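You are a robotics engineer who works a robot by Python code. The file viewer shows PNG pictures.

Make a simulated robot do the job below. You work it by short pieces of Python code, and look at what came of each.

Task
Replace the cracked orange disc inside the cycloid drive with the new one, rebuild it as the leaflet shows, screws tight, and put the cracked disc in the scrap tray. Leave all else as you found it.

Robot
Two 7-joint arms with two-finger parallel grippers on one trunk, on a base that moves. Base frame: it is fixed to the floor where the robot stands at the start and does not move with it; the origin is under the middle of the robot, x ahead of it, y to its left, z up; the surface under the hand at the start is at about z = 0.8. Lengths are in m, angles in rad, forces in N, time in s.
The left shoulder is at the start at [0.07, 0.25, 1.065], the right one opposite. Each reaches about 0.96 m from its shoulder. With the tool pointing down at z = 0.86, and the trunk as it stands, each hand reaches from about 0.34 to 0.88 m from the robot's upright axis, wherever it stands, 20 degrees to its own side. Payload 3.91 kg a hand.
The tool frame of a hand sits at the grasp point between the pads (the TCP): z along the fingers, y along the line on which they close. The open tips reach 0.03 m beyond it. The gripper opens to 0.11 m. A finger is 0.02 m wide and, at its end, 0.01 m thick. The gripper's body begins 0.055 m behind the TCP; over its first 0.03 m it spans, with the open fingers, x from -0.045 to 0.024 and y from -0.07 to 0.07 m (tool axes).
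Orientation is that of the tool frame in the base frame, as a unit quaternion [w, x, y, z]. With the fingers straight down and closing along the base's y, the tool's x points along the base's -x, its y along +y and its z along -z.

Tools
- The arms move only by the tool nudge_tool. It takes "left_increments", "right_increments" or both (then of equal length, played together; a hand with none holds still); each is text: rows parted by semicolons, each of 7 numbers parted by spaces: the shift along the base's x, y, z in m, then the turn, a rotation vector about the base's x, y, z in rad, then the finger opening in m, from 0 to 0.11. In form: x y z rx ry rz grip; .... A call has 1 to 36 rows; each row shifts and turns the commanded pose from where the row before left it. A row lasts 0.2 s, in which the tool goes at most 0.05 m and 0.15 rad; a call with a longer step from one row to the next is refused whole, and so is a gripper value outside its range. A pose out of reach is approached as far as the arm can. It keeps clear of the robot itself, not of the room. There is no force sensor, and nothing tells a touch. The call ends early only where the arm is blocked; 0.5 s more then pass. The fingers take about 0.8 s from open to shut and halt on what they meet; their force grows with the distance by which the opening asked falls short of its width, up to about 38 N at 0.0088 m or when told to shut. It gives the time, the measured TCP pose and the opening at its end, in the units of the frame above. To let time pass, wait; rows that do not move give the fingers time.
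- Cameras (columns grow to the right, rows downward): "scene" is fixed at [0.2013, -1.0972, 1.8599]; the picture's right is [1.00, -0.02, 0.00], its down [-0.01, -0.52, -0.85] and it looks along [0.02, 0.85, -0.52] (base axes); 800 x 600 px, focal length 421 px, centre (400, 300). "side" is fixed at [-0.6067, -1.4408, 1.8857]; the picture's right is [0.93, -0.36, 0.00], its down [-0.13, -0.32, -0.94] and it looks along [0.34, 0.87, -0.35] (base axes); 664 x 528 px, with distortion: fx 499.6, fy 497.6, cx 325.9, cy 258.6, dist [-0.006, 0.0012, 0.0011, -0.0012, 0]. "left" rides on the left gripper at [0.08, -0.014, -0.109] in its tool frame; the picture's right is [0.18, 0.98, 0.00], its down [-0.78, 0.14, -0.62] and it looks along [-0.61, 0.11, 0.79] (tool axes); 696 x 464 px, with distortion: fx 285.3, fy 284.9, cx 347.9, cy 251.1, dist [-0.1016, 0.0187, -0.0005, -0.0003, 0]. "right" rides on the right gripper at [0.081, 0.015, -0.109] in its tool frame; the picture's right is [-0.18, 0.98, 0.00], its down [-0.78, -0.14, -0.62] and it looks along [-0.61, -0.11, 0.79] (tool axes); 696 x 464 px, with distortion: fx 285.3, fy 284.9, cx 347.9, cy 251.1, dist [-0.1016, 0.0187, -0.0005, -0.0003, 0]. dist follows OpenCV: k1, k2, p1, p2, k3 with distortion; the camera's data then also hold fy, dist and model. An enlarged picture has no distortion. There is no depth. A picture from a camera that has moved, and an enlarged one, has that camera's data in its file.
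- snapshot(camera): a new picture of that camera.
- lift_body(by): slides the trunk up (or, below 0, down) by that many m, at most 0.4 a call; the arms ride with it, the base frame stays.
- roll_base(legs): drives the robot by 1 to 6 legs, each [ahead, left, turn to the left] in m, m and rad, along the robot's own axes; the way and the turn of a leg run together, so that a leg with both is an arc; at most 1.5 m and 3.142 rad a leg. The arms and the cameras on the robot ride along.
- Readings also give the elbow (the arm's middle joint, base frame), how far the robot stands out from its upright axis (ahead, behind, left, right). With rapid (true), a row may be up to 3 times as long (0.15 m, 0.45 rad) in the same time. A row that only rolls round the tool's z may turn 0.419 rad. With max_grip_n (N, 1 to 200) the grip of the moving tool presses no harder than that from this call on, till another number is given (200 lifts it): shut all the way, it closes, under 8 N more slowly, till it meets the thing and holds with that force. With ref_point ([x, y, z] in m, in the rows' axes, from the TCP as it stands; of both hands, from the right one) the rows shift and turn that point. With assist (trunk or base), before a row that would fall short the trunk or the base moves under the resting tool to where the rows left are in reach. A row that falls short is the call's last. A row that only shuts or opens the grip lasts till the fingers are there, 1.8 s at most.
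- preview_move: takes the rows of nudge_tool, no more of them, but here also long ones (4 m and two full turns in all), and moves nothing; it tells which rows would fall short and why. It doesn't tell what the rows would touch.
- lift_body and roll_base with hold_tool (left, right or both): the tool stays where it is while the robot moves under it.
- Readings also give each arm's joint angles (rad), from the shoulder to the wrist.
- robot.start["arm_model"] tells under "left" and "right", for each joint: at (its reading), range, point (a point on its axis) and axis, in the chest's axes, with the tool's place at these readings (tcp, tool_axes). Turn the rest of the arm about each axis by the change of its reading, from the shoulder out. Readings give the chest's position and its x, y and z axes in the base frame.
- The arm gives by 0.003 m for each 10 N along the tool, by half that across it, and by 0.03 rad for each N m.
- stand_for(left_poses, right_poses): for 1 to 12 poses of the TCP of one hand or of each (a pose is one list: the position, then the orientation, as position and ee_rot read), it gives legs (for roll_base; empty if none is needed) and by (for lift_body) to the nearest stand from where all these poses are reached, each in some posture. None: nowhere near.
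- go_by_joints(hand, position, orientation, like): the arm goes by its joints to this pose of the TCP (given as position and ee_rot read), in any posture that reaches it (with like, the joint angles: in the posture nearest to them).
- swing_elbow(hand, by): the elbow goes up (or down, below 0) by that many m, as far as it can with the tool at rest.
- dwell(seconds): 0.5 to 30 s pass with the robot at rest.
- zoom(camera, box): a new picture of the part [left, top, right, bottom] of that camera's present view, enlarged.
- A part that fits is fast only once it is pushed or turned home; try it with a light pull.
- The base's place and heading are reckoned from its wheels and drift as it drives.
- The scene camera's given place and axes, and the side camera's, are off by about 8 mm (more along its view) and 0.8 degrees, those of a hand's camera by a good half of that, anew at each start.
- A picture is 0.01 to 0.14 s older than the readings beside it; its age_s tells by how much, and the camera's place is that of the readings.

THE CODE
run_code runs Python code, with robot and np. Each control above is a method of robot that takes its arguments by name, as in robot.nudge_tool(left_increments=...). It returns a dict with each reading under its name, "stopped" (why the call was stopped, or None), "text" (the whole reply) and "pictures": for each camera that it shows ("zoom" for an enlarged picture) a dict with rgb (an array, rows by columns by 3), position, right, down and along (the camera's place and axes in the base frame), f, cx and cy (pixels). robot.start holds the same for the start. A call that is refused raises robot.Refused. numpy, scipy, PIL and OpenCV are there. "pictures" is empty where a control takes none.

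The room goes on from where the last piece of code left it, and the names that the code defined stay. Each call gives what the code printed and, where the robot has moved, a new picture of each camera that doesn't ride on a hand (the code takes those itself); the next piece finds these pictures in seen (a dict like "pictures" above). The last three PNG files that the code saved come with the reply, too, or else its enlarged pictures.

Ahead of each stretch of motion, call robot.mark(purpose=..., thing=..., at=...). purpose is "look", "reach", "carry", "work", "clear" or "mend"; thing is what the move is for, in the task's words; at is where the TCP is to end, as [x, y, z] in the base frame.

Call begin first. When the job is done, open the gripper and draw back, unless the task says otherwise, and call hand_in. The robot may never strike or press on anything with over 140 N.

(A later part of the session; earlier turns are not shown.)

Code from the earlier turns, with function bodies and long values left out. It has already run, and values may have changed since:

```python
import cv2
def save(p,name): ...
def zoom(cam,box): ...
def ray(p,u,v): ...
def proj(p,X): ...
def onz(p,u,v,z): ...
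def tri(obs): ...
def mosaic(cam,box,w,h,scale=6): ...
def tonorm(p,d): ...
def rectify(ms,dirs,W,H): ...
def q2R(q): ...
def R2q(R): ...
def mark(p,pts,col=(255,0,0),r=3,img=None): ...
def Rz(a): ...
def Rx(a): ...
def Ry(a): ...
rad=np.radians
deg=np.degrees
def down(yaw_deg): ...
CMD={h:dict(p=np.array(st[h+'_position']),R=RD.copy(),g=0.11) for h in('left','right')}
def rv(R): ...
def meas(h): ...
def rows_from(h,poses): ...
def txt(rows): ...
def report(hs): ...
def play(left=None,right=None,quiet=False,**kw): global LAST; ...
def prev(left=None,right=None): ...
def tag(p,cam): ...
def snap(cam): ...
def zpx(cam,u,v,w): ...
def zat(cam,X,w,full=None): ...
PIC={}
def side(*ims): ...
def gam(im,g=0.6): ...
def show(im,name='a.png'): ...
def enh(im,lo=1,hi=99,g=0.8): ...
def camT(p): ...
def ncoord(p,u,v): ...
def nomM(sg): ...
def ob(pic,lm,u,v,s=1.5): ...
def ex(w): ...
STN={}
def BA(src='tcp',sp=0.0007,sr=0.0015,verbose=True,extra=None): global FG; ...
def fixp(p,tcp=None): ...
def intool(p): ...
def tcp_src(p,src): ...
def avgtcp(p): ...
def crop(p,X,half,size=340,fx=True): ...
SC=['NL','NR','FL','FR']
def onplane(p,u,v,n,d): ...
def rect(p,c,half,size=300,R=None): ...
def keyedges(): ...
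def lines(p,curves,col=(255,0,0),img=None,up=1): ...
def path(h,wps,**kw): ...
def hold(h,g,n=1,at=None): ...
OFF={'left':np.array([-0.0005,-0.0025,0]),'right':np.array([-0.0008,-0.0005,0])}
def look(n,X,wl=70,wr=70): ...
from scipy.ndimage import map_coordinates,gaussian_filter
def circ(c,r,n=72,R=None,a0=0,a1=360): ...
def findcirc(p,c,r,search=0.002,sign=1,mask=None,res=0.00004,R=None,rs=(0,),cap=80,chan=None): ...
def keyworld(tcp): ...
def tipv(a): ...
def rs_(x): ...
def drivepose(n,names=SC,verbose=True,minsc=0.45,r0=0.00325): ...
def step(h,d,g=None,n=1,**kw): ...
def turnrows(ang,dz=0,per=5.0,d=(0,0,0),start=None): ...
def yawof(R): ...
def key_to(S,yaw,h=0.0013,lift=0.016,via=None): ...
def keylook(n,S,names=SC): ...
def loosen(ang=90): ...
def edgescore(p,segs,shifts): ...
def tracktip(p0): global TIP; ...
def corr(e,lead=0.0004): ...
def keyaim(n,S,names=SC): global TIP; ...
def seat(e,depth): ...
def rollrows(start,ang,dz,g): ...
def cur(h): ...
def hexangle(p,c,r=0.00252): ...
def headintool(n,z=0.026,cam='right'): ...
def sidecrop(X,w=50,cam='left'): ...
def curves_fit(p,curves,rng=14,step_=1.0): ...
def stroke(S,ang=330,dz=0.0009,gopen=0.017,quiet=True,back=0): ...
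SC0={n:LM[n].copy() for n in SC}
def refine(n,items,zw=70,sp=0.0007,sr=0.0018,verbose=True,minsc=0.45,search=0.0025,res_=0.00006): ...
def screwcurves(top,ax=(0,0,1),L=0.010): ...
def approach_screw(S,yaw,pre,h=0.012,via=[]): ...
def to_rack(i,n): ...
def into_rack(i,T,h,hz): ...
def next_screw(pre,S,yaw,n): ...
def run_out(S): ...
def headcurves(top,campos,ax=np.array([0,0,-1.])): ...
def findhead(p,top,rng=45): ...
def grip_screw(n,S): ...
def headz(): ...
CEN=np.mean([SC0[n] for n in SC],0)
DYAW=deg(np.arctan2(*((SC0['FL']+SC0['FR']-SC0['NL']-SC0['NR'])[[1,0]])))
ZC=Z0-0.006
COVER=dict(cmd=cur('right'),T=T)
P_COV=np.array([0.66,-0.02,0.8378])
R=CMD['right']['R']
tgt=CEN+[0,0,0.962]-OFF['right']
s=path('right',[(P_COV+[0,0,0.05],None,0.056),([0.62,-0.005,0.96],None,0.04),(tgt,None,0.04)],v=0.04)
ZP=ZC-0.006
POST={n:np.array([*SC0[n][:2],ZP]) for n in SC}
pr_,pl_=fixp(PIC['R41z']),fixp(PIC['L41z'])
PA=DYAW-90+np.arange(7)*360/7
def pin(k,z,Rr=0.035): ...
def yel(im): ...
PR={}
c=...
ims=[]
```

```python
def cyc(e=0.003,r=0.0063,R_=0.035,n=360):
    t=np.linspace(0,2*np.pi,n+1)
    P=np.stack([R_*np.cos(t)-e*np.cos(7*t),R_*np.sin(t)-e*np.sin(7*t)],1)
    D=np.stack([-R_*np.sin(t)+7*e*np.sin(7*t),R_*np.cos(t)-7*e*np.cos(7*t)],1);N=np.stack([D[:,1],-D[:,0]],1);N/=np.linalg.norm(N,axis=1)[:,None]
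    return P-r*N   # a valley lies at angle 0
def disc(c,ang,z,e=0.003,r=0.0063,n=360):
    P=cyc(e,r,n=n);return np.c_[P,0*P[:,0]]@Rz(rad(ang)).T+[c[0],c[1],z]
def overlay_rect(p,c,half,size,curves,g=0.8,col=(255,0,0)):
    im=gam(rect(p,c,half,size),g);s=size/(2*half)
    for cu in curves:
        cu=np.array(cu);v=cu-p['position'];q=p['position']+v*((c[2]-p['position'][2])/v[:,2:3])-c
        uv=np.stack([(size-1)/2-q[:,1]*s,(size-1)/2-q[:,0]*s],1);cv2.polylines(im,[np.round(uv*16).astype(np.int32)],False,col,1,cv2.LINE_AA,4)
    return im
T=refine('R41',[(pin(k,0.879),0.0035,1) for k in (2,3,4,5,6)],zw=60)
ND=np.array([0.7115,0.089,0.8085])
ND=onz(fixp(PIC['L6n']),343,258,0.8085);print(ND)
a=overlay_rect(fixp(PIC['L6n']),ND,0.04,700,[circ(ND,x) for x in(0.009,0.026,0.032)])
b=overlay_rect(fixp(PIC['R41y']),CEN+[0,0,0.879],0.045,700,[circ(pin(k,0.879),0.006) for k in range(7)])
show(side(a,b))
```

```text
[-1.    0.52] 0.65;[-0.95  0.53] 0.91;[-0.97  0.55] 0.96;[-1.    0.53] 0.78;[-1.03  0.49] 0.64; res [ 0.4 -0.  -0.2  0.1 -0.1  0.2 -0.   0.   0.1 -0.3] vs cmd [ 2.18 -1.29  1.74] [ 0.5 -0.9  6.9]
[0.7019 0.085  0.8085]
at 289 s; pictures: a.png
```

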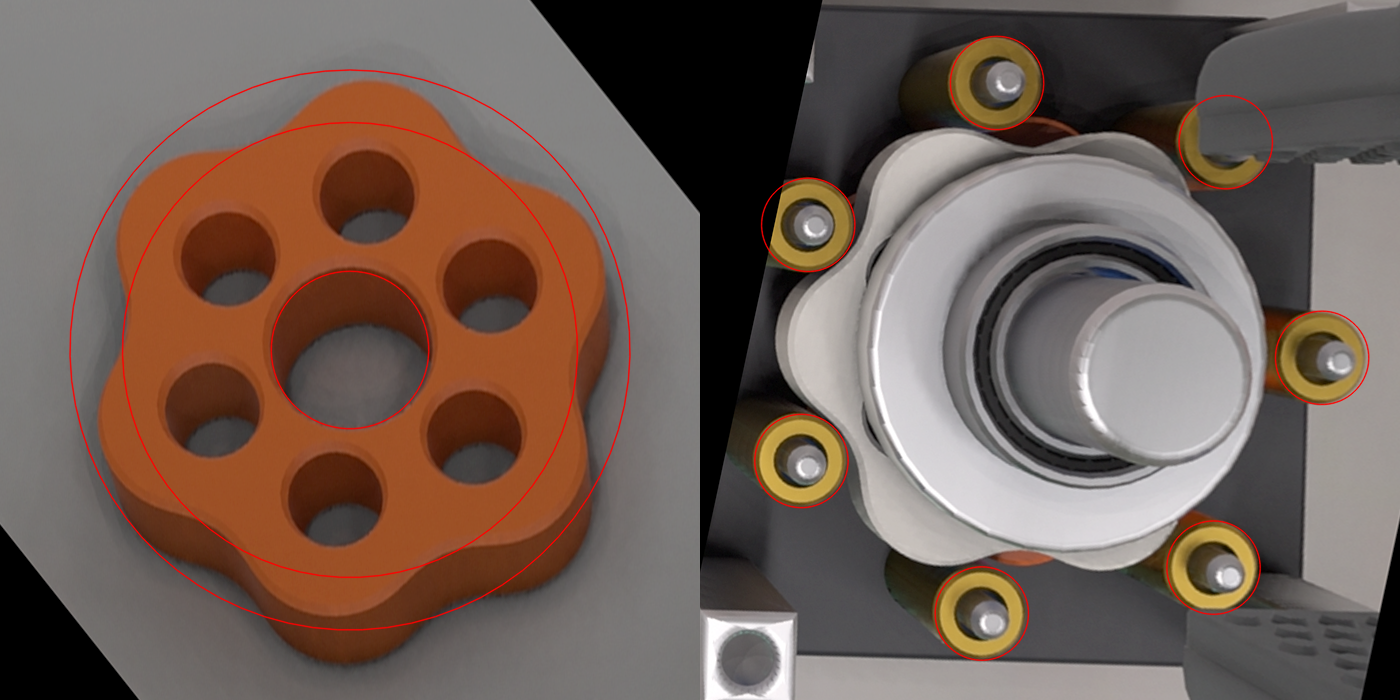

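```python
import itertools
ECC=0.0025;RO=0.0069
PAd=-90+np.arange(7)*360/7;PXY=0.035*np.stack([np.cos(rad(PAd)),np.sin(rad(PAd))],1)
DW=disc([0,ECC],0,0,ECC,RO)[:,:2];DO=disc([0,-ECC],30,0,ECC,RO)[:,:2]
print(np.hypot(*cyc(ECC,RO).T).max())
def boxd(P,lo,hi): 
    d=np.maximum(np.maximum(lo-P,P-hi),0);return np.hypot(d[:,0],d[:,1])
def grasps(D):
    out=[]
    for a in np.arange(0,180,1.):
        R2=Rz(-rad(a))[:2,:2];Q=D@R2.T;P=PXY@R2.T;PO=np.array([[sx*.039,sy*.039] for sx in(1,-1) for sy in(1,-1)])@R2.T
        for o in np.arange(-0.016,0.016,0.00025):
            m=np.abs(Q[:,1]-o)<0.01;q=Q[m];i,j=q[:,0].argmax(),q[:,0].argmin();x1,x0=q[i,0],q[j,0]
            edge=0.01-max(abs(q[i,1]-o),abs(q[j,1]-o))
            d=np.minimum(boxd(P,np.array([x1-0.0005,o-.01]),np.array([x1+0.013,o+.01])),boxd(P,np.array([x0-0.013,o-.01]),np.array([x0+0.0005,o+.01])))
            dp=np.minimum(boxd(PO,np.array([x1,o-.01]),np.array([x1+0.016,o+.01])),boxd(PO,np.array([x0-0.016,o-.01]),np.array([x0,o+.01]))).min()-0.0085
            out.append((a,o,edge,q[i,1]-q[j,1],x1-x0,dp,*d))
    return np.array(out)
GW,GO=grasps(DW),grasps(DO)
res=[]
for n in range(0,5):
    for S in itertools.combinations(range(7),n):
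        rad_=np.full(7,0.006);rad_[list(S)]=0.0025;b=[]
        for G in (GW,GO):
            cl=np.minimum((G[:,6:]-rad_).min(1),G[:,5]);cl=np.where((G[:,2]>0.001)&(np.abs(G[:,3])<0.008),cl,-1);i=cl.argmax();b.append((round(cl[i]*1e3,2),G[i,0],round(G[i,1]*1e3,2),round(G[i,2]*1e3,1),round(G[i,3]*1e3,1),round(G[i,4]*1e3,1)))
        res.append((n,S,b))
for n in range(5):
    for r in sorted([r for r in res if r[0]==n],key=lambda r:-min(r[2][0][0],r[2][1][0]))[:4]: print(r[1],[tuple(float(x) for x in b) for b in r[2]])
    r=max([r for r in res if r[0]==n],key=lambda r:r[2][1][0]);print('  best orange',r[1],[tuple(float(x) for x in b) for b in r[2]])
def dw(ang,c,z): 
    cc=CEN+Rz(rad(DYAW))@np.array([c[0],c[1],0]);return disc(cc,ang+DYAW,z,ECC,RO)
ims=[overlay_rect(fixp(PIC['R41y']),CEN+[0,0,0.878],0.042,640,[dw(0,[0,ECC],0.878),dw(30,[0,-ECC],0.866)]),cv2.resize(lines(fixp(PIC['L41y']),[dw(0,[0,ECC],0.878),dw(0,[0,ECC],0.870),dw(30,[0,-ECC],0.866)]+[circ(pin(k,0.879),0.006) for k in (3,4)]),None,fx=1.39,fy=1.39)]
show(side(*ims))
```

```text
0.030600000000000006
() [(-1.21, 0.0, -7.0, 9.2, 0.0, 55.8), (-0.88, 0.0, -7.5, 5.0, -0.0, 61.2)]
  best orange () [(-1.21, 0.0, -7.0, 9.2, 0.0, 55.8), (-0.88, 0.0, -7.5, 5.0, -0.0, 61.2)]
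(0,) [(-0.77, 80.0, 5.75, 1.0, 7.3, 60.6), (-0.88, 0.0, -7.5, 5.0, -0.0, 61.2)]
(2,) [(-1.14, 3.0, -5.5, 6.8, -2.0, 55.8), (-0.8, 52.0, -7.75, 1.2, 5.2, 60.8)]
(5,) [(-1.14, 177.0, 5.5, 6.8, 2.0, 55.8), (-0.8, 128.0, 7.75, 1.2, -5.2, 60.8)]
(1,) [(-1.21, 0.0, -7.0, 9.2, 0.0, 55.8), (-0.71, 177.0, 9.5, 1.9, 2.1, 61.1)]
  best orange (3,) [(-1.21, 0.0, -7.0, 9.2, 0.0, 55.8), (-0.6, 53.0, -7.25, 1.6, 5.2, 60.9)]
(1, 6) [(0.54, 0.0, -8.75, 9.0, 0.0, 55.8), (1.09, 0.0, -9.5, 3.0, -0.0, 61.2)]
(2, 5) [(0.54, 0.0, -5.25, 7.5, 0.0, 55.8), (0.79, 0.0, -5.5, 7.0, -0.0, 61.2)]
(1, 5) [(0.28, 177.0, 7.0, 8.3, 2.0, 55.8), (0.85, 177.0, 7.5, 3.9, 2.1, 61.1)]
(2, 6) [(0.28, 3.0, -7.0, 8.3, -2.0, 55.8), (0.85, 3.0, -7.5, 3.9, -2.1, 61.1)]
  best orange (1, 6) [(0.54, 0.0, -8.75, 9.0, 0.0, 55.8), (1.09, 0.0, -9.5, 3.0, -0.0, 61.2)]
(1, 2, 6) [(0.61, 3.0, -7.25, 8.5, -2.0, 55.8), (1.09, 0.0, -9.5, 3.0, -0.0, 61.2)]
(1, 5, 6) [(0.61, 177.0, 7.25, 8.5, 2.0, 55.8), (1.09, 0.0, -9.5, 3.0, -0.0, 61.2)]
(0, 1, 6) [(0.54, 0.0, -8.75, 9.0, 0.0, 55.8), (1.09, 0.0, -9.5, 3.0, -0.0, 61.2)]
(0, 2, 5) [(0.54, 0.0, -5.25, 7.5, 0.0, 55.8), (0.79, 0.0, -5.5, 7.0, -0.0, 61.2)]
  best orange (0, 2, 3) [(-0.07, 79.0, 5.75, 1.1, 7.3, 60.5), (1.25, 55.0, -8.5, 1.4, 3.1, 61.0)]
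(1, 2, 5, 6) [(2.29, 0.0, -7.0, 9.2, 0.0, 55.8), (2.62, 0.0, -7.5, 5.0, -0.0, 61.2)]
(0, 1, 2, 6) [(0.61, 3.0, -7.25, 8.5, -2.0, 55.8), (1.09, 0.0, -9.5, 3.0, -0.0, 61.2)]
(0, 1, 5, 6) [(0.61, 177.0, 7.25, 8.5, 2.0, 55.8), (1.09, 0.0, -9.5, 3.0, -0.0, 61.2)]
(1, 2, 3, 6) [(0.61, 3.0, -7.25, 8.5, -2.0, 55.8), (1.09, 0.0, -9.5, 3.0, -0.0, 61.2)]
  best orange (1, 2, 5, 6) [(2.29, 0.0, -7.0, 9.2, 0.0, 55.8), (2.62, 0.0, -7.5, 5.0, -0.0, 61.2)]
at 289 s; pictures: a.png
```

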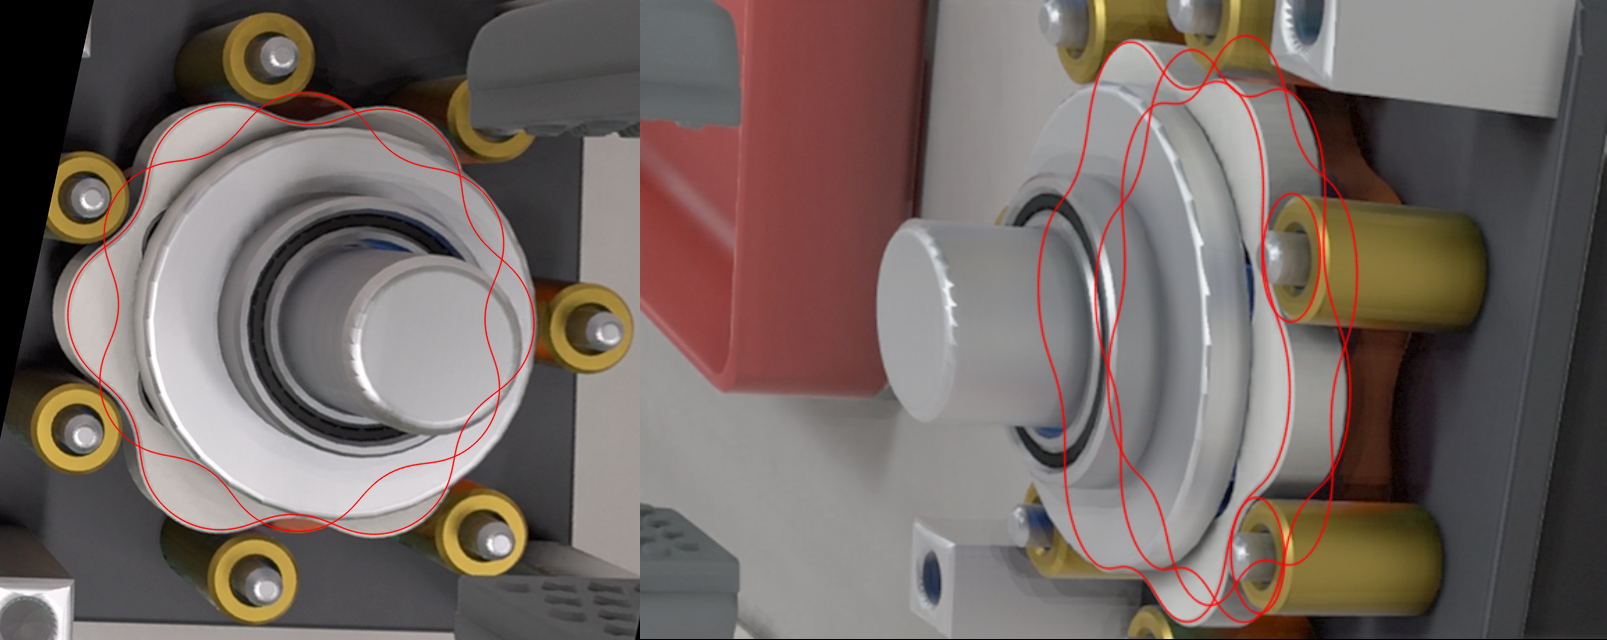

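```python
def sq_d(lo,hi,R2):
    # distance of a box (gripper frame) to the four square posts
    pts=[]
    for sx in(1,-1):
        for sy in(1,-1):
            t=np.linspace(-.006,.006,7);e=np.r_[np.c_[t,0*t+.006],np.c_[t,0*t-.006],np.c_[0*t+.006,t],np.c_[0*t-.006,t]];pts.append(e+[sx*.039,sy*.039])
    return boxd(np.concatenate(pts)@R2.T,lo,hi).min()
def edgegrasps(D,w=0.01,give=0.0006,marg=0.0015):
    out=[];Tn=np.gradient(D,axis=0);N=np.c_[Tn[:,1],-Tn[:,0]];N/=np.linalg.norm(N,axis=1)[:,None]
    for a in np.arange(0,180,1.):
        R2=Rz(-rad(a))[:2,:2];Q=D@R2.T;P=PXY@R2.T;Nn=N@R2.T
        for o in np.arange(-0.036,0.036,0.00025):
            m=np.abs(Q[:,1]-o)<w
            if m.sum()<4: continue
            q=Q[m];n=Nn[m];i,j=q[:,0].argmax(),q[:,0].argmin();x1,x0=q[i,0],q[j,0]
            l=q[i]-q[j];l/=np.linalg.norm(l);fr=max(deg(np.arccos(np.clip(n[i]@l,-1,1))),deg(np.arccos(np.clip(-n[j]@l,-1,1))))
            if fr>45: continue
            B=[(np.array([x1-give,o-w]),np.array([x1+0.01+marg,o+w])),(np.array([x0-0.01-marg,o-w]),np.array([x0+give,o+w]))]
            d=np.minimum(boxd(P,*B[0]),boxd(P,*B[1])).min()-0.006
            if d>-0.0006: out.append((d*1e3,a,o*1e3,fr,(x1-x0)*1e3,min(sq_d(*B[0],R2),sq_d(*B[1],R2))*1e3,*(q[i]*1e3),*(q[j]*1e3)))
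    return np.array(out)
DWf=disc([0,ECC],0,0,ECC,RO,1440)[:,:2];DOf=disc([0,-ECC],30,0,ECC,RO,1440)[:,:2]
for D in (DWf,DOf):
    G=edgegrasps(D);print(len(G))
    if len(G):
        for lim in (20,30,45):
            H_=G[G[:,3]<lim]
            print(lim);print(np.round(H_[np.argsort(-H_[:,0])[:3]],1))
```

```text
478
20
[[  2.2   0.   26.   19.5  54.6   0.   27.3  16.  -27.3  16. ]
 [  2.    0.   25.8  18.1  54.8   0.   27.4  15.8 -27.4  15.8]
 [  1.7   0.   25.5  16.6  55.    0.   27.5  15.5 -27.5  15.5]]
30
[[  3.7   0.   27.5  28.5  53.3   0.   26.6  17.6 -26.6  17.6]
 [  3.5   0.   27.3  27.   53.5   0.   26.8  17.3 -26.8  17.3]
 [  3.2   0.   27.   25.5  53.8   0.   26.9  17.1 -26.9  17.1]]
45
[[  4.4   0.   28.3  33.   52.4   0.   26.2  18.3 -26.2  18.3]
 [  4.3   0.   28.5  34.5  52.1   0.   26.1  18.5 -26.1  18.5]
 [  4.2   0.   28.   31.5  52.7   0.   26.4  18.  -26.4  18. ]]
352
20
[[  0.5 154.   24.5  19.3  55.1   4.4  26.9  14.5 -28.2  14.5]
 [  0.5  26.  -24.5  19.3  55.1   4.4  26.9 -14.5 -28.2 -14.5]
 [  0.3 154.   24.3  17.8  55.2   4.4  27.   14.3 -28.2  14.3]]
30
[[  2.3 154.   26.3  29.8  54.    4.9  26.1  16.3 -27.9  16.3]
 [  2.3  26.  -26.2  29.8  54.    4.9  26.1 -16.3 -27.9 -16.3]
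 [  2.  154.   26.   28.2  54.2   4.7  26.2  16.  -28.   16. ]]
45
[[  3.6 152.   28.8  42.9  51.2   7.9  24.3  18.8 -26.9  18.8]
 [  3.6  28.  -28.7  42.9  51.2   7.9  24.3 -18.8 -26.9 -18.8]
 [  3.6 153.   28.3  41.2  51.8   6.9  24.7  18.3 -27.2  18.3]]
at 289 s; pictures: none, as the robot has not moved
```

```python
T=STN[('right',PIC['R41']['k'])]
tipc=T[0]+T[1]@[0,0,0.03];d=np.array([*CEN[:2],0.8962])-tipc;print(d*1e3)
d[:2]=corr(-d[:2],0.0003);tgt=CMD['right']['p']+d
s=path('right',[(tgt+[0,0,0.012],None,0.03),(tgt,None,0.03)],v=0.012,blend=0.004)
play(right=s,quiet=True)
look('42',CEN+[0,0,0.885],110,220)
ROL=[(pin(k,0.879),0.0035,1) for k in range(7)]
T=refine('R42',[ROL[k] for k in (2,3,4,5)],zw=60);print(T[1].T@(CEN+[0,0,0.908]-T[0])*1e3)
play(right=hold('right',0),max_grip_n=25)
look('43',CEN+[0,0,0.885],110,220)
T=refine('R43',[ROL[k] for k in (2,3,4,5)],zw=60);print(T[1].T@(CEN+[0,0,0.908]-T[0])*1e3)
OUT=dict(cmd=cur('right'),T=T)
show(side(gam(PIC['L43z']['rgb']),gam(PIC['R43z']['rgb'])))
```

```text
[ -2.2016   0.1743 -36.3422]
[-0.04  0.4 ] 0.42;[-0.02  0.43] 0.66;[-0.02  0.52] 0.84;[-0.08  0.55] 0.63; res [-0.2 -0.4 -0.1  0.3  0.3  0.1] vs cmd [ 1.86 -1.43  1.75] [-1.6  3.1  6.8]
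[ 0.2725  0.0886 18.2043]
right t=291.3 pos [0.5102 0.0382 0.9257] err mm [ 2.1 -0.6  1.2] rot mrad [-3. -3.  6.] open 0.0187 q [1.71, 0.253, -1.593, 1.754, -1.44, 1.56, -0.051]
[-0.07  0.59] 0.44;[-0.07  0.53] 0.67;[0.01 0.58] 0.85;[0.04 0.65] 0.64; res [-0.  -0.3  0.   0.2  0.1  0.2] vs cmd [ 1.44 -1.52  2.09] [-2.3 -2.   7.5]
[ 0.3798  0.4149 18.5452]
at 291 s; pictures: scene, side, a.png
```

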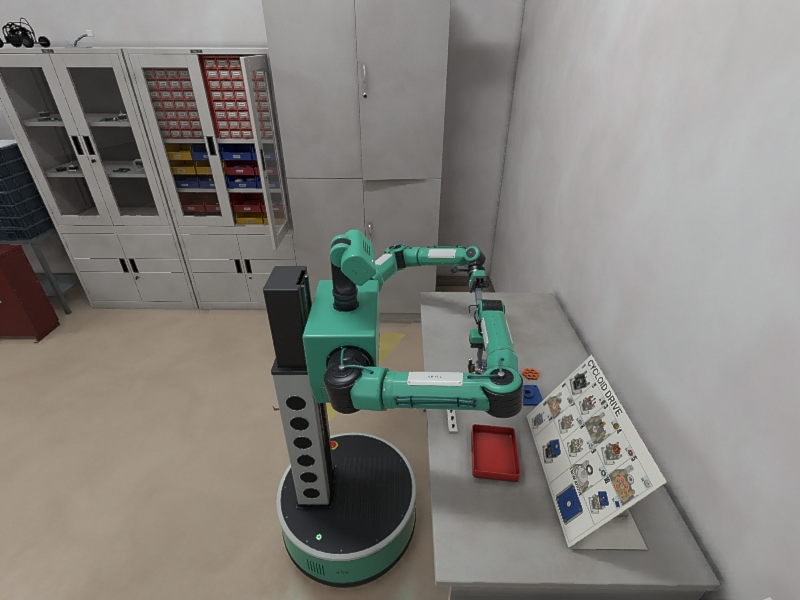

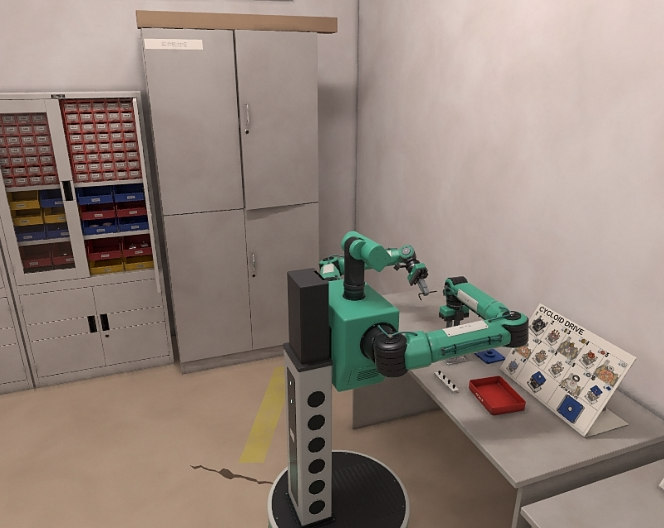

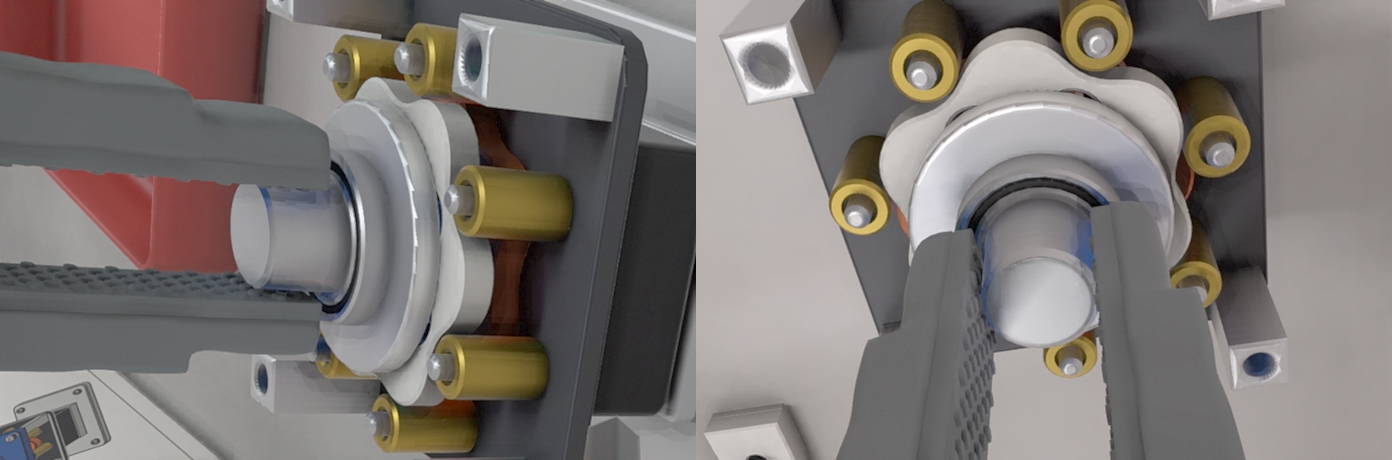

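```python
c=CMD['right']['p']
robot.mark(purpose='carry',thing='output',at=[0.52,-0.095,0.866])
play(right=path('right',[(c+[0,0,0.036],None,0)],v=0.006))
look('44',CEN+[0,0,0.895],120,220)
show(side(gam(PIC['L44z']['rgb']),gam(PIC['R44z']['rgb'])))
```

```text
right t=293.1 pos [0.5109 0.0378 0.9639] err mm [ 2.8 -1.   3.4] rot mrad [-3. -3.  6.] open 0.0187 q [1.758, 0.251, -1.552, 1.737, -1.389, 1.606, -0.058]
at 293 s; pictures: scene, side, a.png
```

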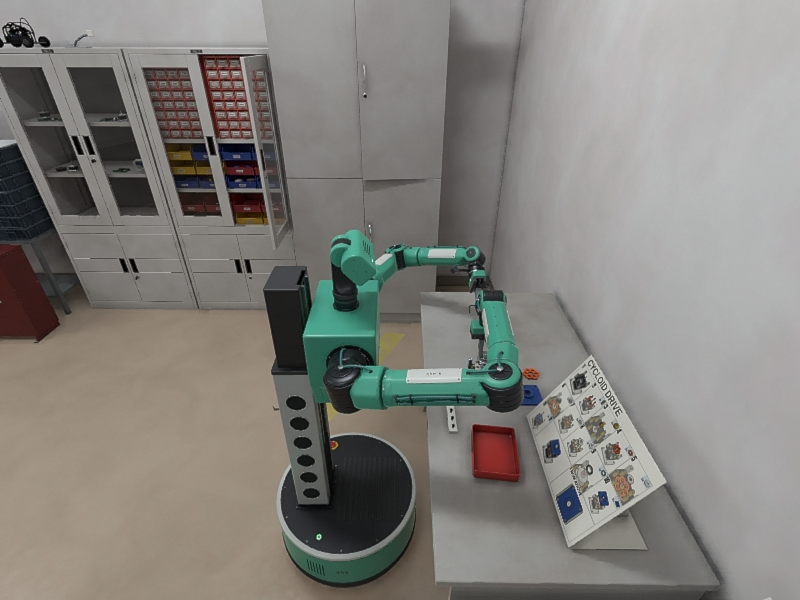

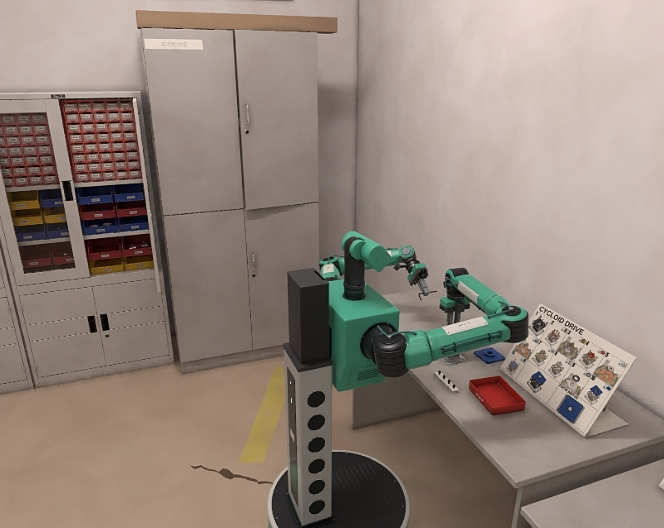

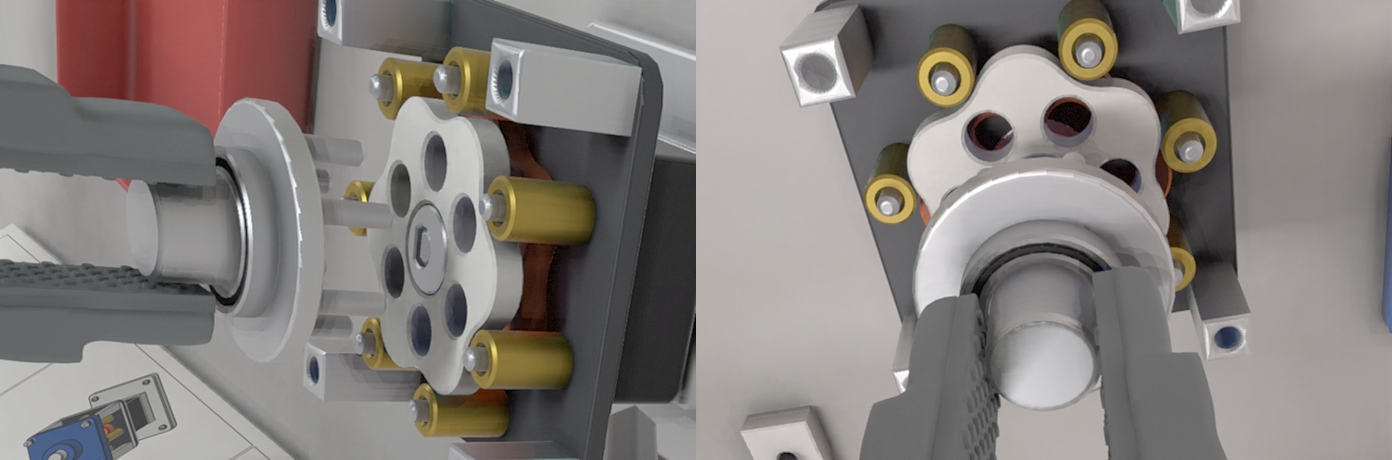

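```python
def shiftfix(p,curves,rng=20):
    """the picture's camera with its centre shifted so that the curves lie on edges"""
    sh,s_=curves_fit(p,curves,rng,0.5);q=dict(p);q['cx']=p['cx']+sh[0];q['cy']=p['cy']+sh[1];return q,sh,s_
def rollcurves(ks): return [circ(pin(k,0.879),0.0054,40) for k in ks]+[circ(pin(k,0.879),0.0035,30) for k in ks]
def vline(p,u,v,xy):
    d=ray(p,u,v);t=(np.array(xy)-p['position'][:2])@d[:2]/(d[:2]@d[:2]);return p['position']+t*d
T=refine('R44',[ROL[k] for k in (2,3,4,5)],zw=60)
q,sh,s_=shiftfix(fixp(PIC['L44z']),rollcurves([2,3,4,6]));print(sh,s_)
oc=T[0]+T[1]@(OUT['T'][1].T@(CEN+[0,0,0.908]-OUT['T'][0]));print('shaft top now',oc)
def opin(a,z,c=oc): return np.array([c[0]+0.0174*np.cos(rad(a+DYAW)),c[1]+0.0174*np.sin(rad(a+DYAW)),z])
print(vline(q,386,215,opin(120,0)[:2]),vline(q,383,306,opin(60,0)[:2]),vline(q,360,152,opin(180,0)[:2]))
cs=[circ(opin(a,oc[2]-0.047),0.0025) for a in range(0,360,60)]+[circ(oc,0.0095),circ(oc-[0,0,0.027],0.0255)]+[circ(CEN+Rz(rad(DYAW))@[0,ECC,0.878],0.009)]
show(lines(q,cs,up=2)[100:800,200:1100])
```

```text
[0.02 0.11] 0.5;[-0.01  0.25] 0.87;[-0.19  0.26] 0.95;[-0.31  0.16] 0.74; res [ 0.1 -0.1 -0.5  0.2  0.1  0.   0.3 -0.1] vs cmd [ 1.56 -1.07  2.63] [-3.3 -3.2  6.4]
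[1.  0.5] 0.435950361961685
shaft top now [0.5102 0.0381 0.9445]
[0.5015 0.0533 0.8967] [0.5196 0.0529 0.896 ] [0.4923 0.0385 0.8961]
at 293 s; pictures: a.png
```

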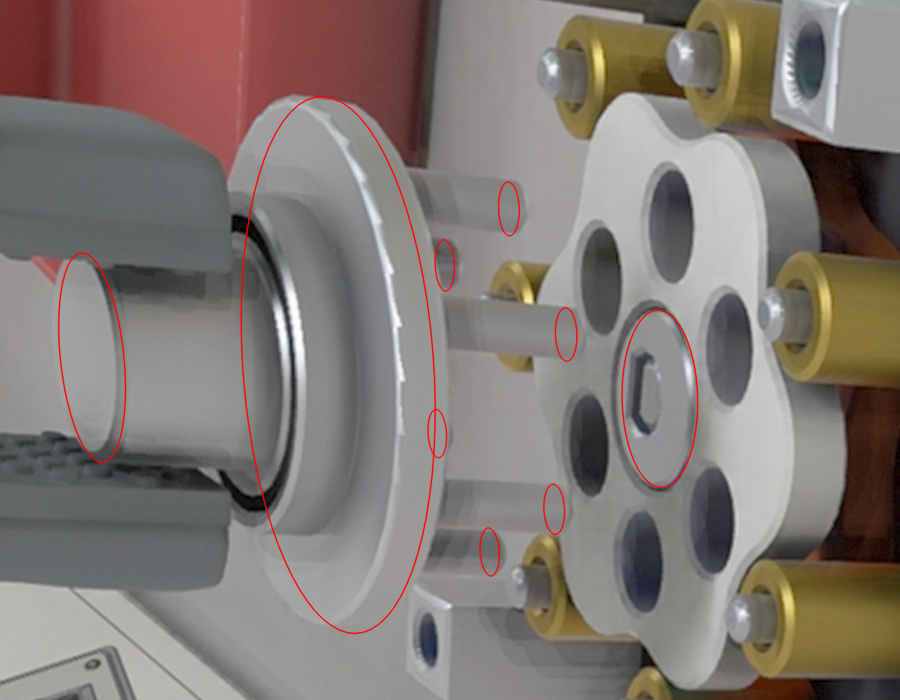

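```python
OFF['right']=np.array([0.0014,-0.0012,0.002]);ZT=0.801
def D2W(x,y,z): return CEN+Rz(rad(DYAW))@np.array([x,y,0])+[0,0,z]
def setdown(P,clear,g,thing,R=None,via=[],slow=(0.006,0.002,0),pic=True):
    """carry over at height `clear`, lower gently, let go"""
    c=CMD['right']['p'];R=CMD['right']['R'] if R is None else R;P=np.array(P)
    robot.mark(purpose='carry',thing=thing,at=list(P))
    wp=([([c[0],c[1],clear],None,0)] if clear>c[2]+0.002 else [])+via+[([P[0],P[1],clear],R,0),(P+[0,0,0.012],R,0)]
    s=path('right',wp,v=0.035,blend=0.015)+[(P+[0,0,z],R,0) for z in slow]
    play(right=s);f=snap('right');rec=dict(cmd=cur('right'),T=avgtcp(f),pic=zpx('right',345,200,200))
    print('set err',(rec['T'][0]-P)*1e3)
    robot.mark(purpose='clear',thing=thing,at=list(P+[0,0,0.03]))
    play(right=[(P,R,g)],quiet=True);rec['pic2']=zpx('right',345,200,200)
    return rec
def goover(X,R,g,thing,clear=0.95,up=0.03,final=None,v=0.04):
    c=CMD['right']['p'];g0=CMD['right']['g'];X=np.array(X)
    s=path('right',[(c+[0,0,up],None,g0)],v=0.012,ease=False) if up else []
    st_=s[-1] if s else cur('right');a=st_[0]
    wp=([([a[0],a[1],clear],None,g0)] if clear>a[2]+0.003 else [])+([([X[0],X[1],clear],R,g)] if clear>X[2]+0.003 else [])+[(X,R,g)]
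    s+=path('right',wp,v=v,blend=0.02,start=st_)
    robot.mark(purpose='reach',thing=thing,at=list(X if final is None else final));play(right=s)
P_OUT=np.array([0.47,-0.10,0.8655])
OUT['set']=setdown(P_OUT,CMD['right']['p'][2]+0.002,0.032,'output')
R0_=down(DYAW)
tg=D2W(0.0392,PXY[2][1],0.9255)-OFF['right']
goover(tg,R0_,0.021,'roller',clear=0.955,up=0.016,final=tg-[0,0,0.026])
look('45',D2W(0.02,0,0.878),120,200)
show(side(gam(PIC['L45z']['rgb']),gam(PIC['R45z']['rgb'])));show(gam(OUT['set']['pic2']['rgb'])[::2,::2],'b.png')
```

```text
right t=295.8 pos [ 0.4712 -0.1013  0.8679] err mm [ 1.2 -1.3  2.4] rot mrad [-3.  3.  6.] open 0.0187 q [1.607, 0.621, -1.648, 2.08, -1.571, 1.51, -0.091]
set err [ 0.814  -1.4363  2.539 ]
right t=300.8 pos [0.5476 0.0435 0.9256] err mm [-0.4 -2.   2.1] rot mrad [-6.  0. 13.] open 0.0209 q [1.634, 0.22, -1.518, 1.621, -1.508, 1.637, -1.719]
at 301 s; pictures: scene, side, a.png, b.png
```

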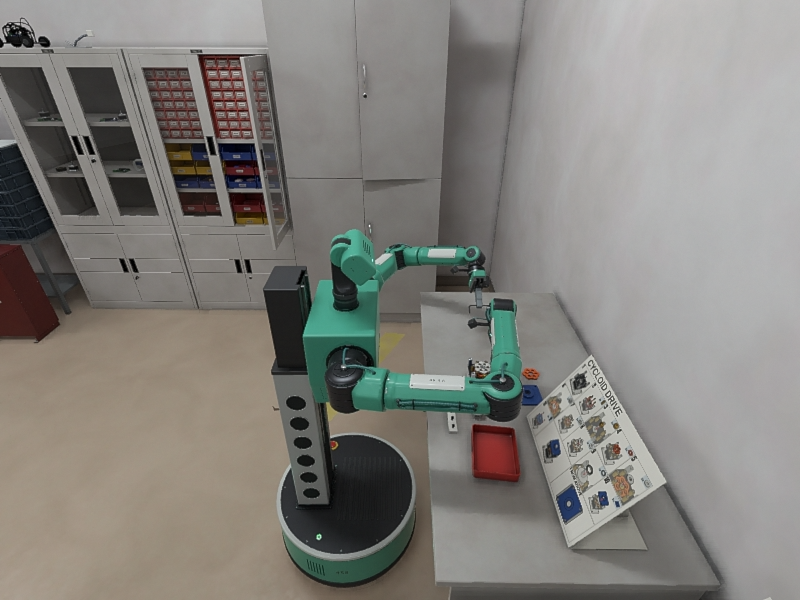

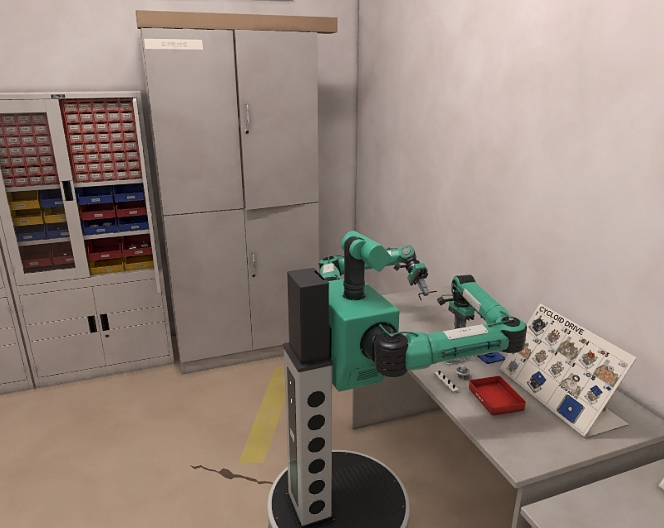

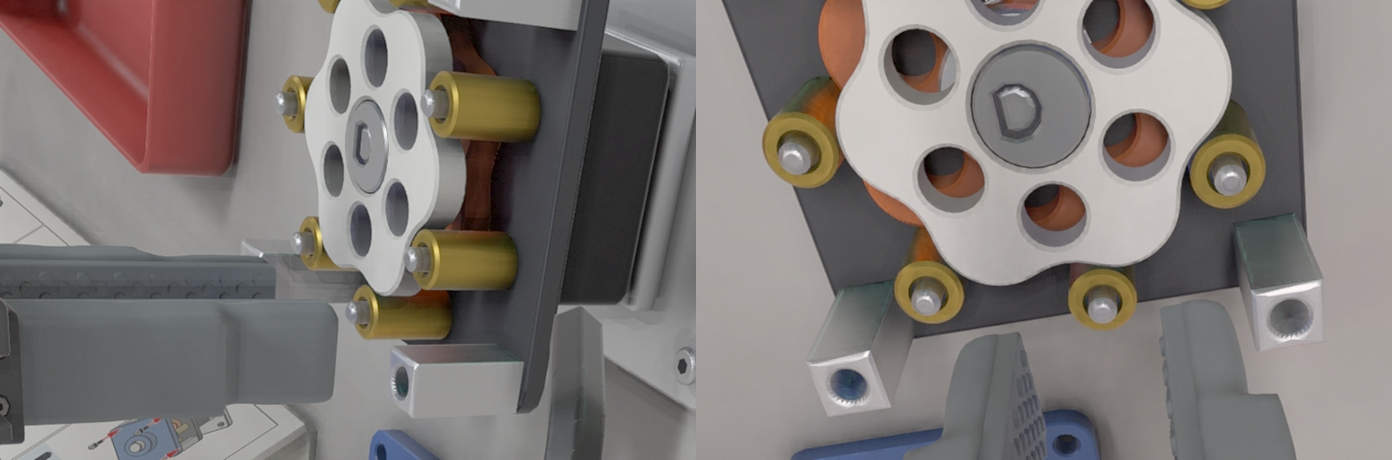

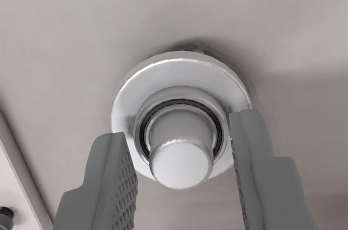

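```python
T=refine('R45',[ROL[k] for k in (0,1,2,3,4)],zw=60)
PIC['R45y']=zat('right',D2W(0,0,0.878),200,fixp(PIC['R45']));PIC['R45c']=zat('right',D2W(0,0.002,0.878),70,fixp(PIC['R45']))
def holes(c,ang,z,r=0.0061): return [circ(np.array([c[0]+0.0174*np.cos(rad(ang+60*i)),c[1]+0.0174*np.sin(rad(ang+60*i)),z]),r,40) for i in range(6)]
def fitdisc(p,c,ang,z,white,use=None,rng=0.0015,arng=4,hr=0.0061,verbose=True):
    """place (x, y) and angle of a disc from its top face's holes; ang is the direction of a valley"""
    im=np.sqrt(p['rgb'].astype(float).mean(2)+1);gy=gaussian_filter(im,1.2,order=(1,0));gx=gaussian_filter(im,1.2,order=(0,1));lim=np.percentile(np.hypot(gx,gy),95)
    def score(x):
        cc=np.array([c[0]+x[0]*1e-3,c[1]+x[1]*1e-3]);a=ang+x[2];H_=holes(cc,a+(0 if white else 30),z,hr)
        cs=[H_[i] for i in (range(6) if use is None else use)];uv=proj(p,np.concatenate(cs)).reshape(len(cs),-1,2)
        t=np.gradient(uv,axis=1);t/=np.linalg.norm(t,axis=2)[...,None];g=-map_coordinates(gx,[uv[...,1],uv[...,0]],order=1)*t[...,1]+map_coordinates(gy,[uv[...,1],uv[...,0]],order=1)*t[...,0]
        return np.minimum(np.abs(g),lim).mean()/lim
    g=np.arange(-rng,rng+1e-9,0.00025)*1e3
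    best=max(((score((x,y,a)),x,y,a) for x in g for y in g for a in np.arange(-arng,arng+.1,1.)))
    from scipy.optimize import minimize
    s=minimize(lambda x:-score(x),best[1:],method='Nelder-Mead',options=dict(initial_simplex=np.array(best[1:])+np.r_[[[0,0,0]],np.diag([.15,.15,.5])],xatol=.01,fatol=1e-4))
    if verbose: print('disc fit',np.round(s.x,2),round(-s.fun,2))
    return np.array([c[0]+s.x[0]*1e-3,c[1]+s.x[1]*1e-3,z]),ang+s.x[2]
p=fixp(PIC['R45y']);WC,WA=fitdisc(p,D2W(0,ECC,0),DYAW,0.878,True)
a=overlay_rect(p,D2W(0,0,0.878),0.04,600,holes(WC,WA,0.878)+[disc(WC,WA,0.878,ECC,RO+0.0006)]);b=overlay_rect(fixp(PIC['R45c']),D2W(0,0,0.878),0.014,600,[circ(D2W(0,0,0.878),0.004),circ(D2W(0,ECC,0.878),0.0085)])
show(side(a,b))
def aim(T,X,ztip=0.03,lead=0.0003):
    d=np.array(X)-(T[0]+T[1]@[0,0,ztip]);print('aim',d*1e3);d[:2]=corr(-d[:2],lead);return CMD['right']['p']+d
tgt=aim(T,D2W(0.0395,PXY[2][1],0.8692))
s=path('right',[(tgt+[0,0,0.016],None,0.021),(tgt,None,0.021)],v=0.008,blend=0.003)
play(right=s)
look('46',D2W(0.034,0.008,0.876),90,120);show(side(gam(PIC['L46z']['rgb']),gam(PIC['R46z']['rgb'])),'b.png')
T=refine('R46',[ROL[k] for k in (0,1,3,4)],zw=60);print(T[1].T@(pin(2,0.879)-T[0])*1e3)
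```

```text
[-0.95 -0.31] 0.64;[-0.97 -0.31] 0.57;[-1.02 -0.26] 0.61;[-1.06 -0.29] 0.56;[-1.08 -0.34] 0.9; res [-0.3 -0.1  0.3 -0.2 -0.1 -0.   0.   0.1  0.1  0.3] vs cmd [ 0.2  -1.96  1.98] [-6.5  2.1 11.9]
disc fit [ 0.71 -0.19 -0.12] 0.47
aim [  1.5651   0.9416 -26.2851]
right t=302.2 pos [0.5498 0.0448 0.9   ] err mm [ 0.5 -1.3  2.8] rot mrad [-6.  0. 13.] open 0.0209 q [1.6, 0.218, -1.543, 1.621, -1.543, 1.607, -1.721]
[-0.25  0.65] 0.61;[-0.23  0.61] 0.53;[-0.17  0.59] 0.43;[-0.22  0.59] 0.84; res [-0.2  0.2  0.1 -0.3  0.   0.1] vs cmd [ 0.33 -1.56  2.47] [-6.2  2.  12.2]
[ 5.2281 -0.0966 20.6942]
at 302 s; pictures: scene, side, a.png, b.png
```

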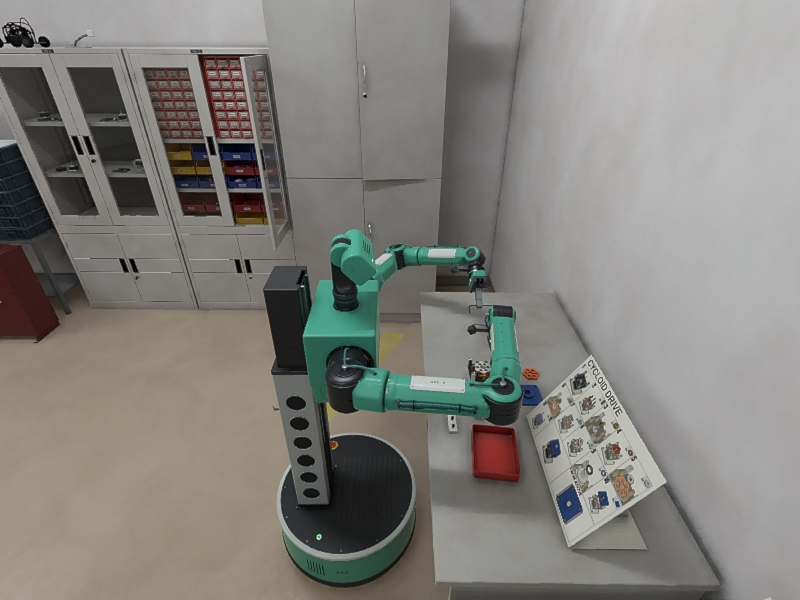

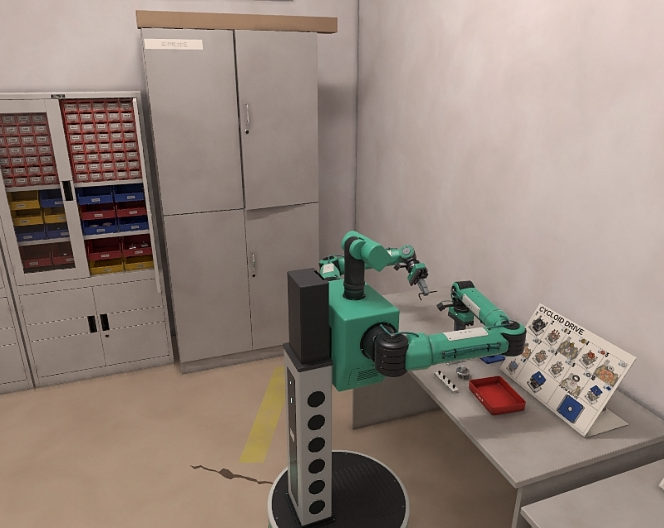

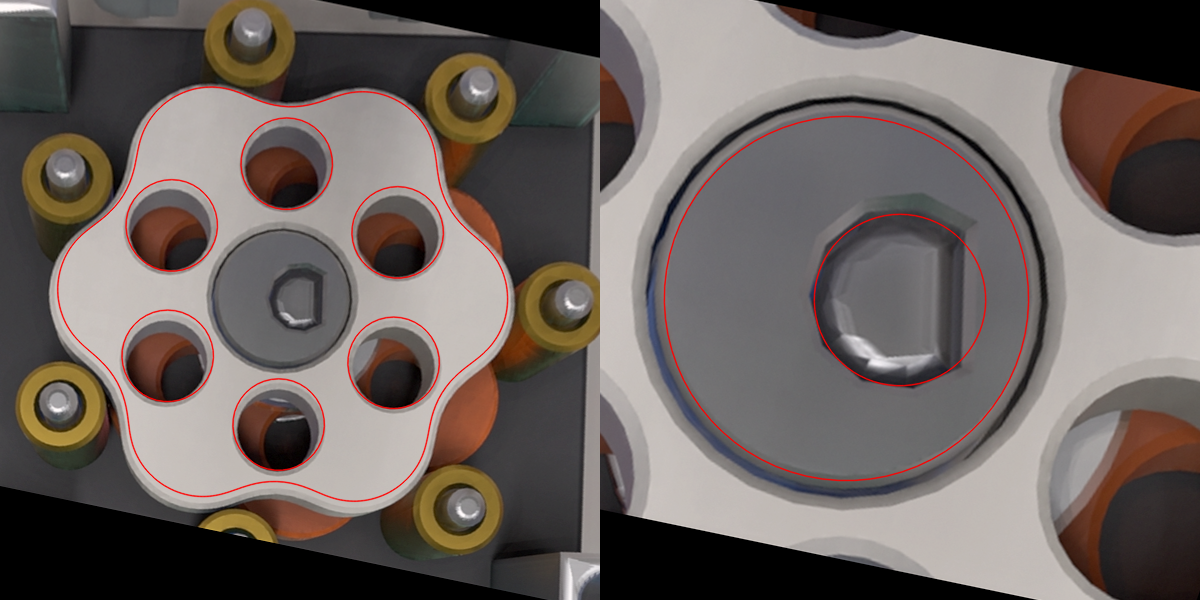

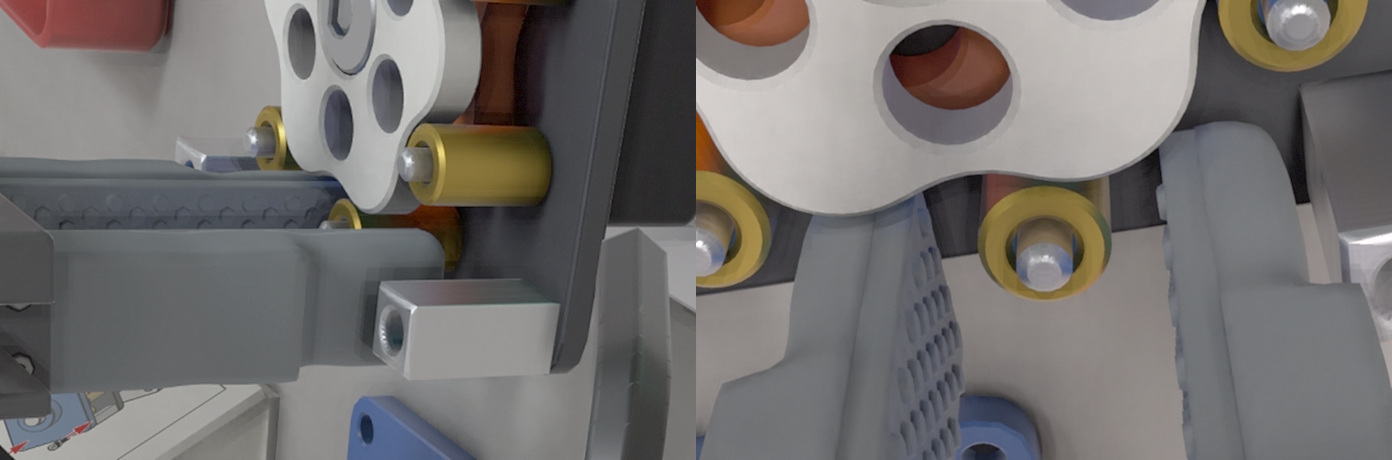

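```python
play(right=hold('right',0),max_grip_n=15)
PIC['R47']=snap('right');T=refine('R47',[ROL[k] for k in (0,1,3,4)],zw=60);print(T[1].T@(pin(2,0.879)-T[0])*1e3)
RL={2:dict(cmd=cur('right'),T=T)};z0=zpx('right',348,215,100)
robot.mark(purpose='carry',thing='roller',at=[0.59,-0.085,0.84])
step('right',[0,0,0.003],n=2)
z1=zpx('right',348,215,100);show(side(gam(z0['rgb']),gam(z1['rgb'])))
```

```text
right t=303.1 pos [0.5499 0.0447 0.8999] err mm [ 0.6 -1.4  2.7] rot mrad [-4.  4. 11.] open 0.0108 q [1.599, 0.22, -1.541, 1.621, -1.541, 1.606, -1.723]
[-0.49  0.08] 0.6;[-0.38  0.02] 0.52;[-0.32  0.16] 0.45;[-0.41  0.2 ] 0.84; res [-0.2  0.4  0.3 -0.4 -0.1 -0. ] vs cmd [ 0.34 -1.63  2.28] [-3.4  5.1 12.3]
[ 5.1777 -0.0855 20.5268]
right t=303.8 pos [0.5494 0.0442 0.9028] err mm [ 0.1 -1.9  2.6] rot mrad [-4.  4. 11.] open 0.0108 q [1.602, 0.22, -1.539, 1.621, -1.538, 1.609, -1.723]
at 304 s; pictures: scene, side, a.png
```

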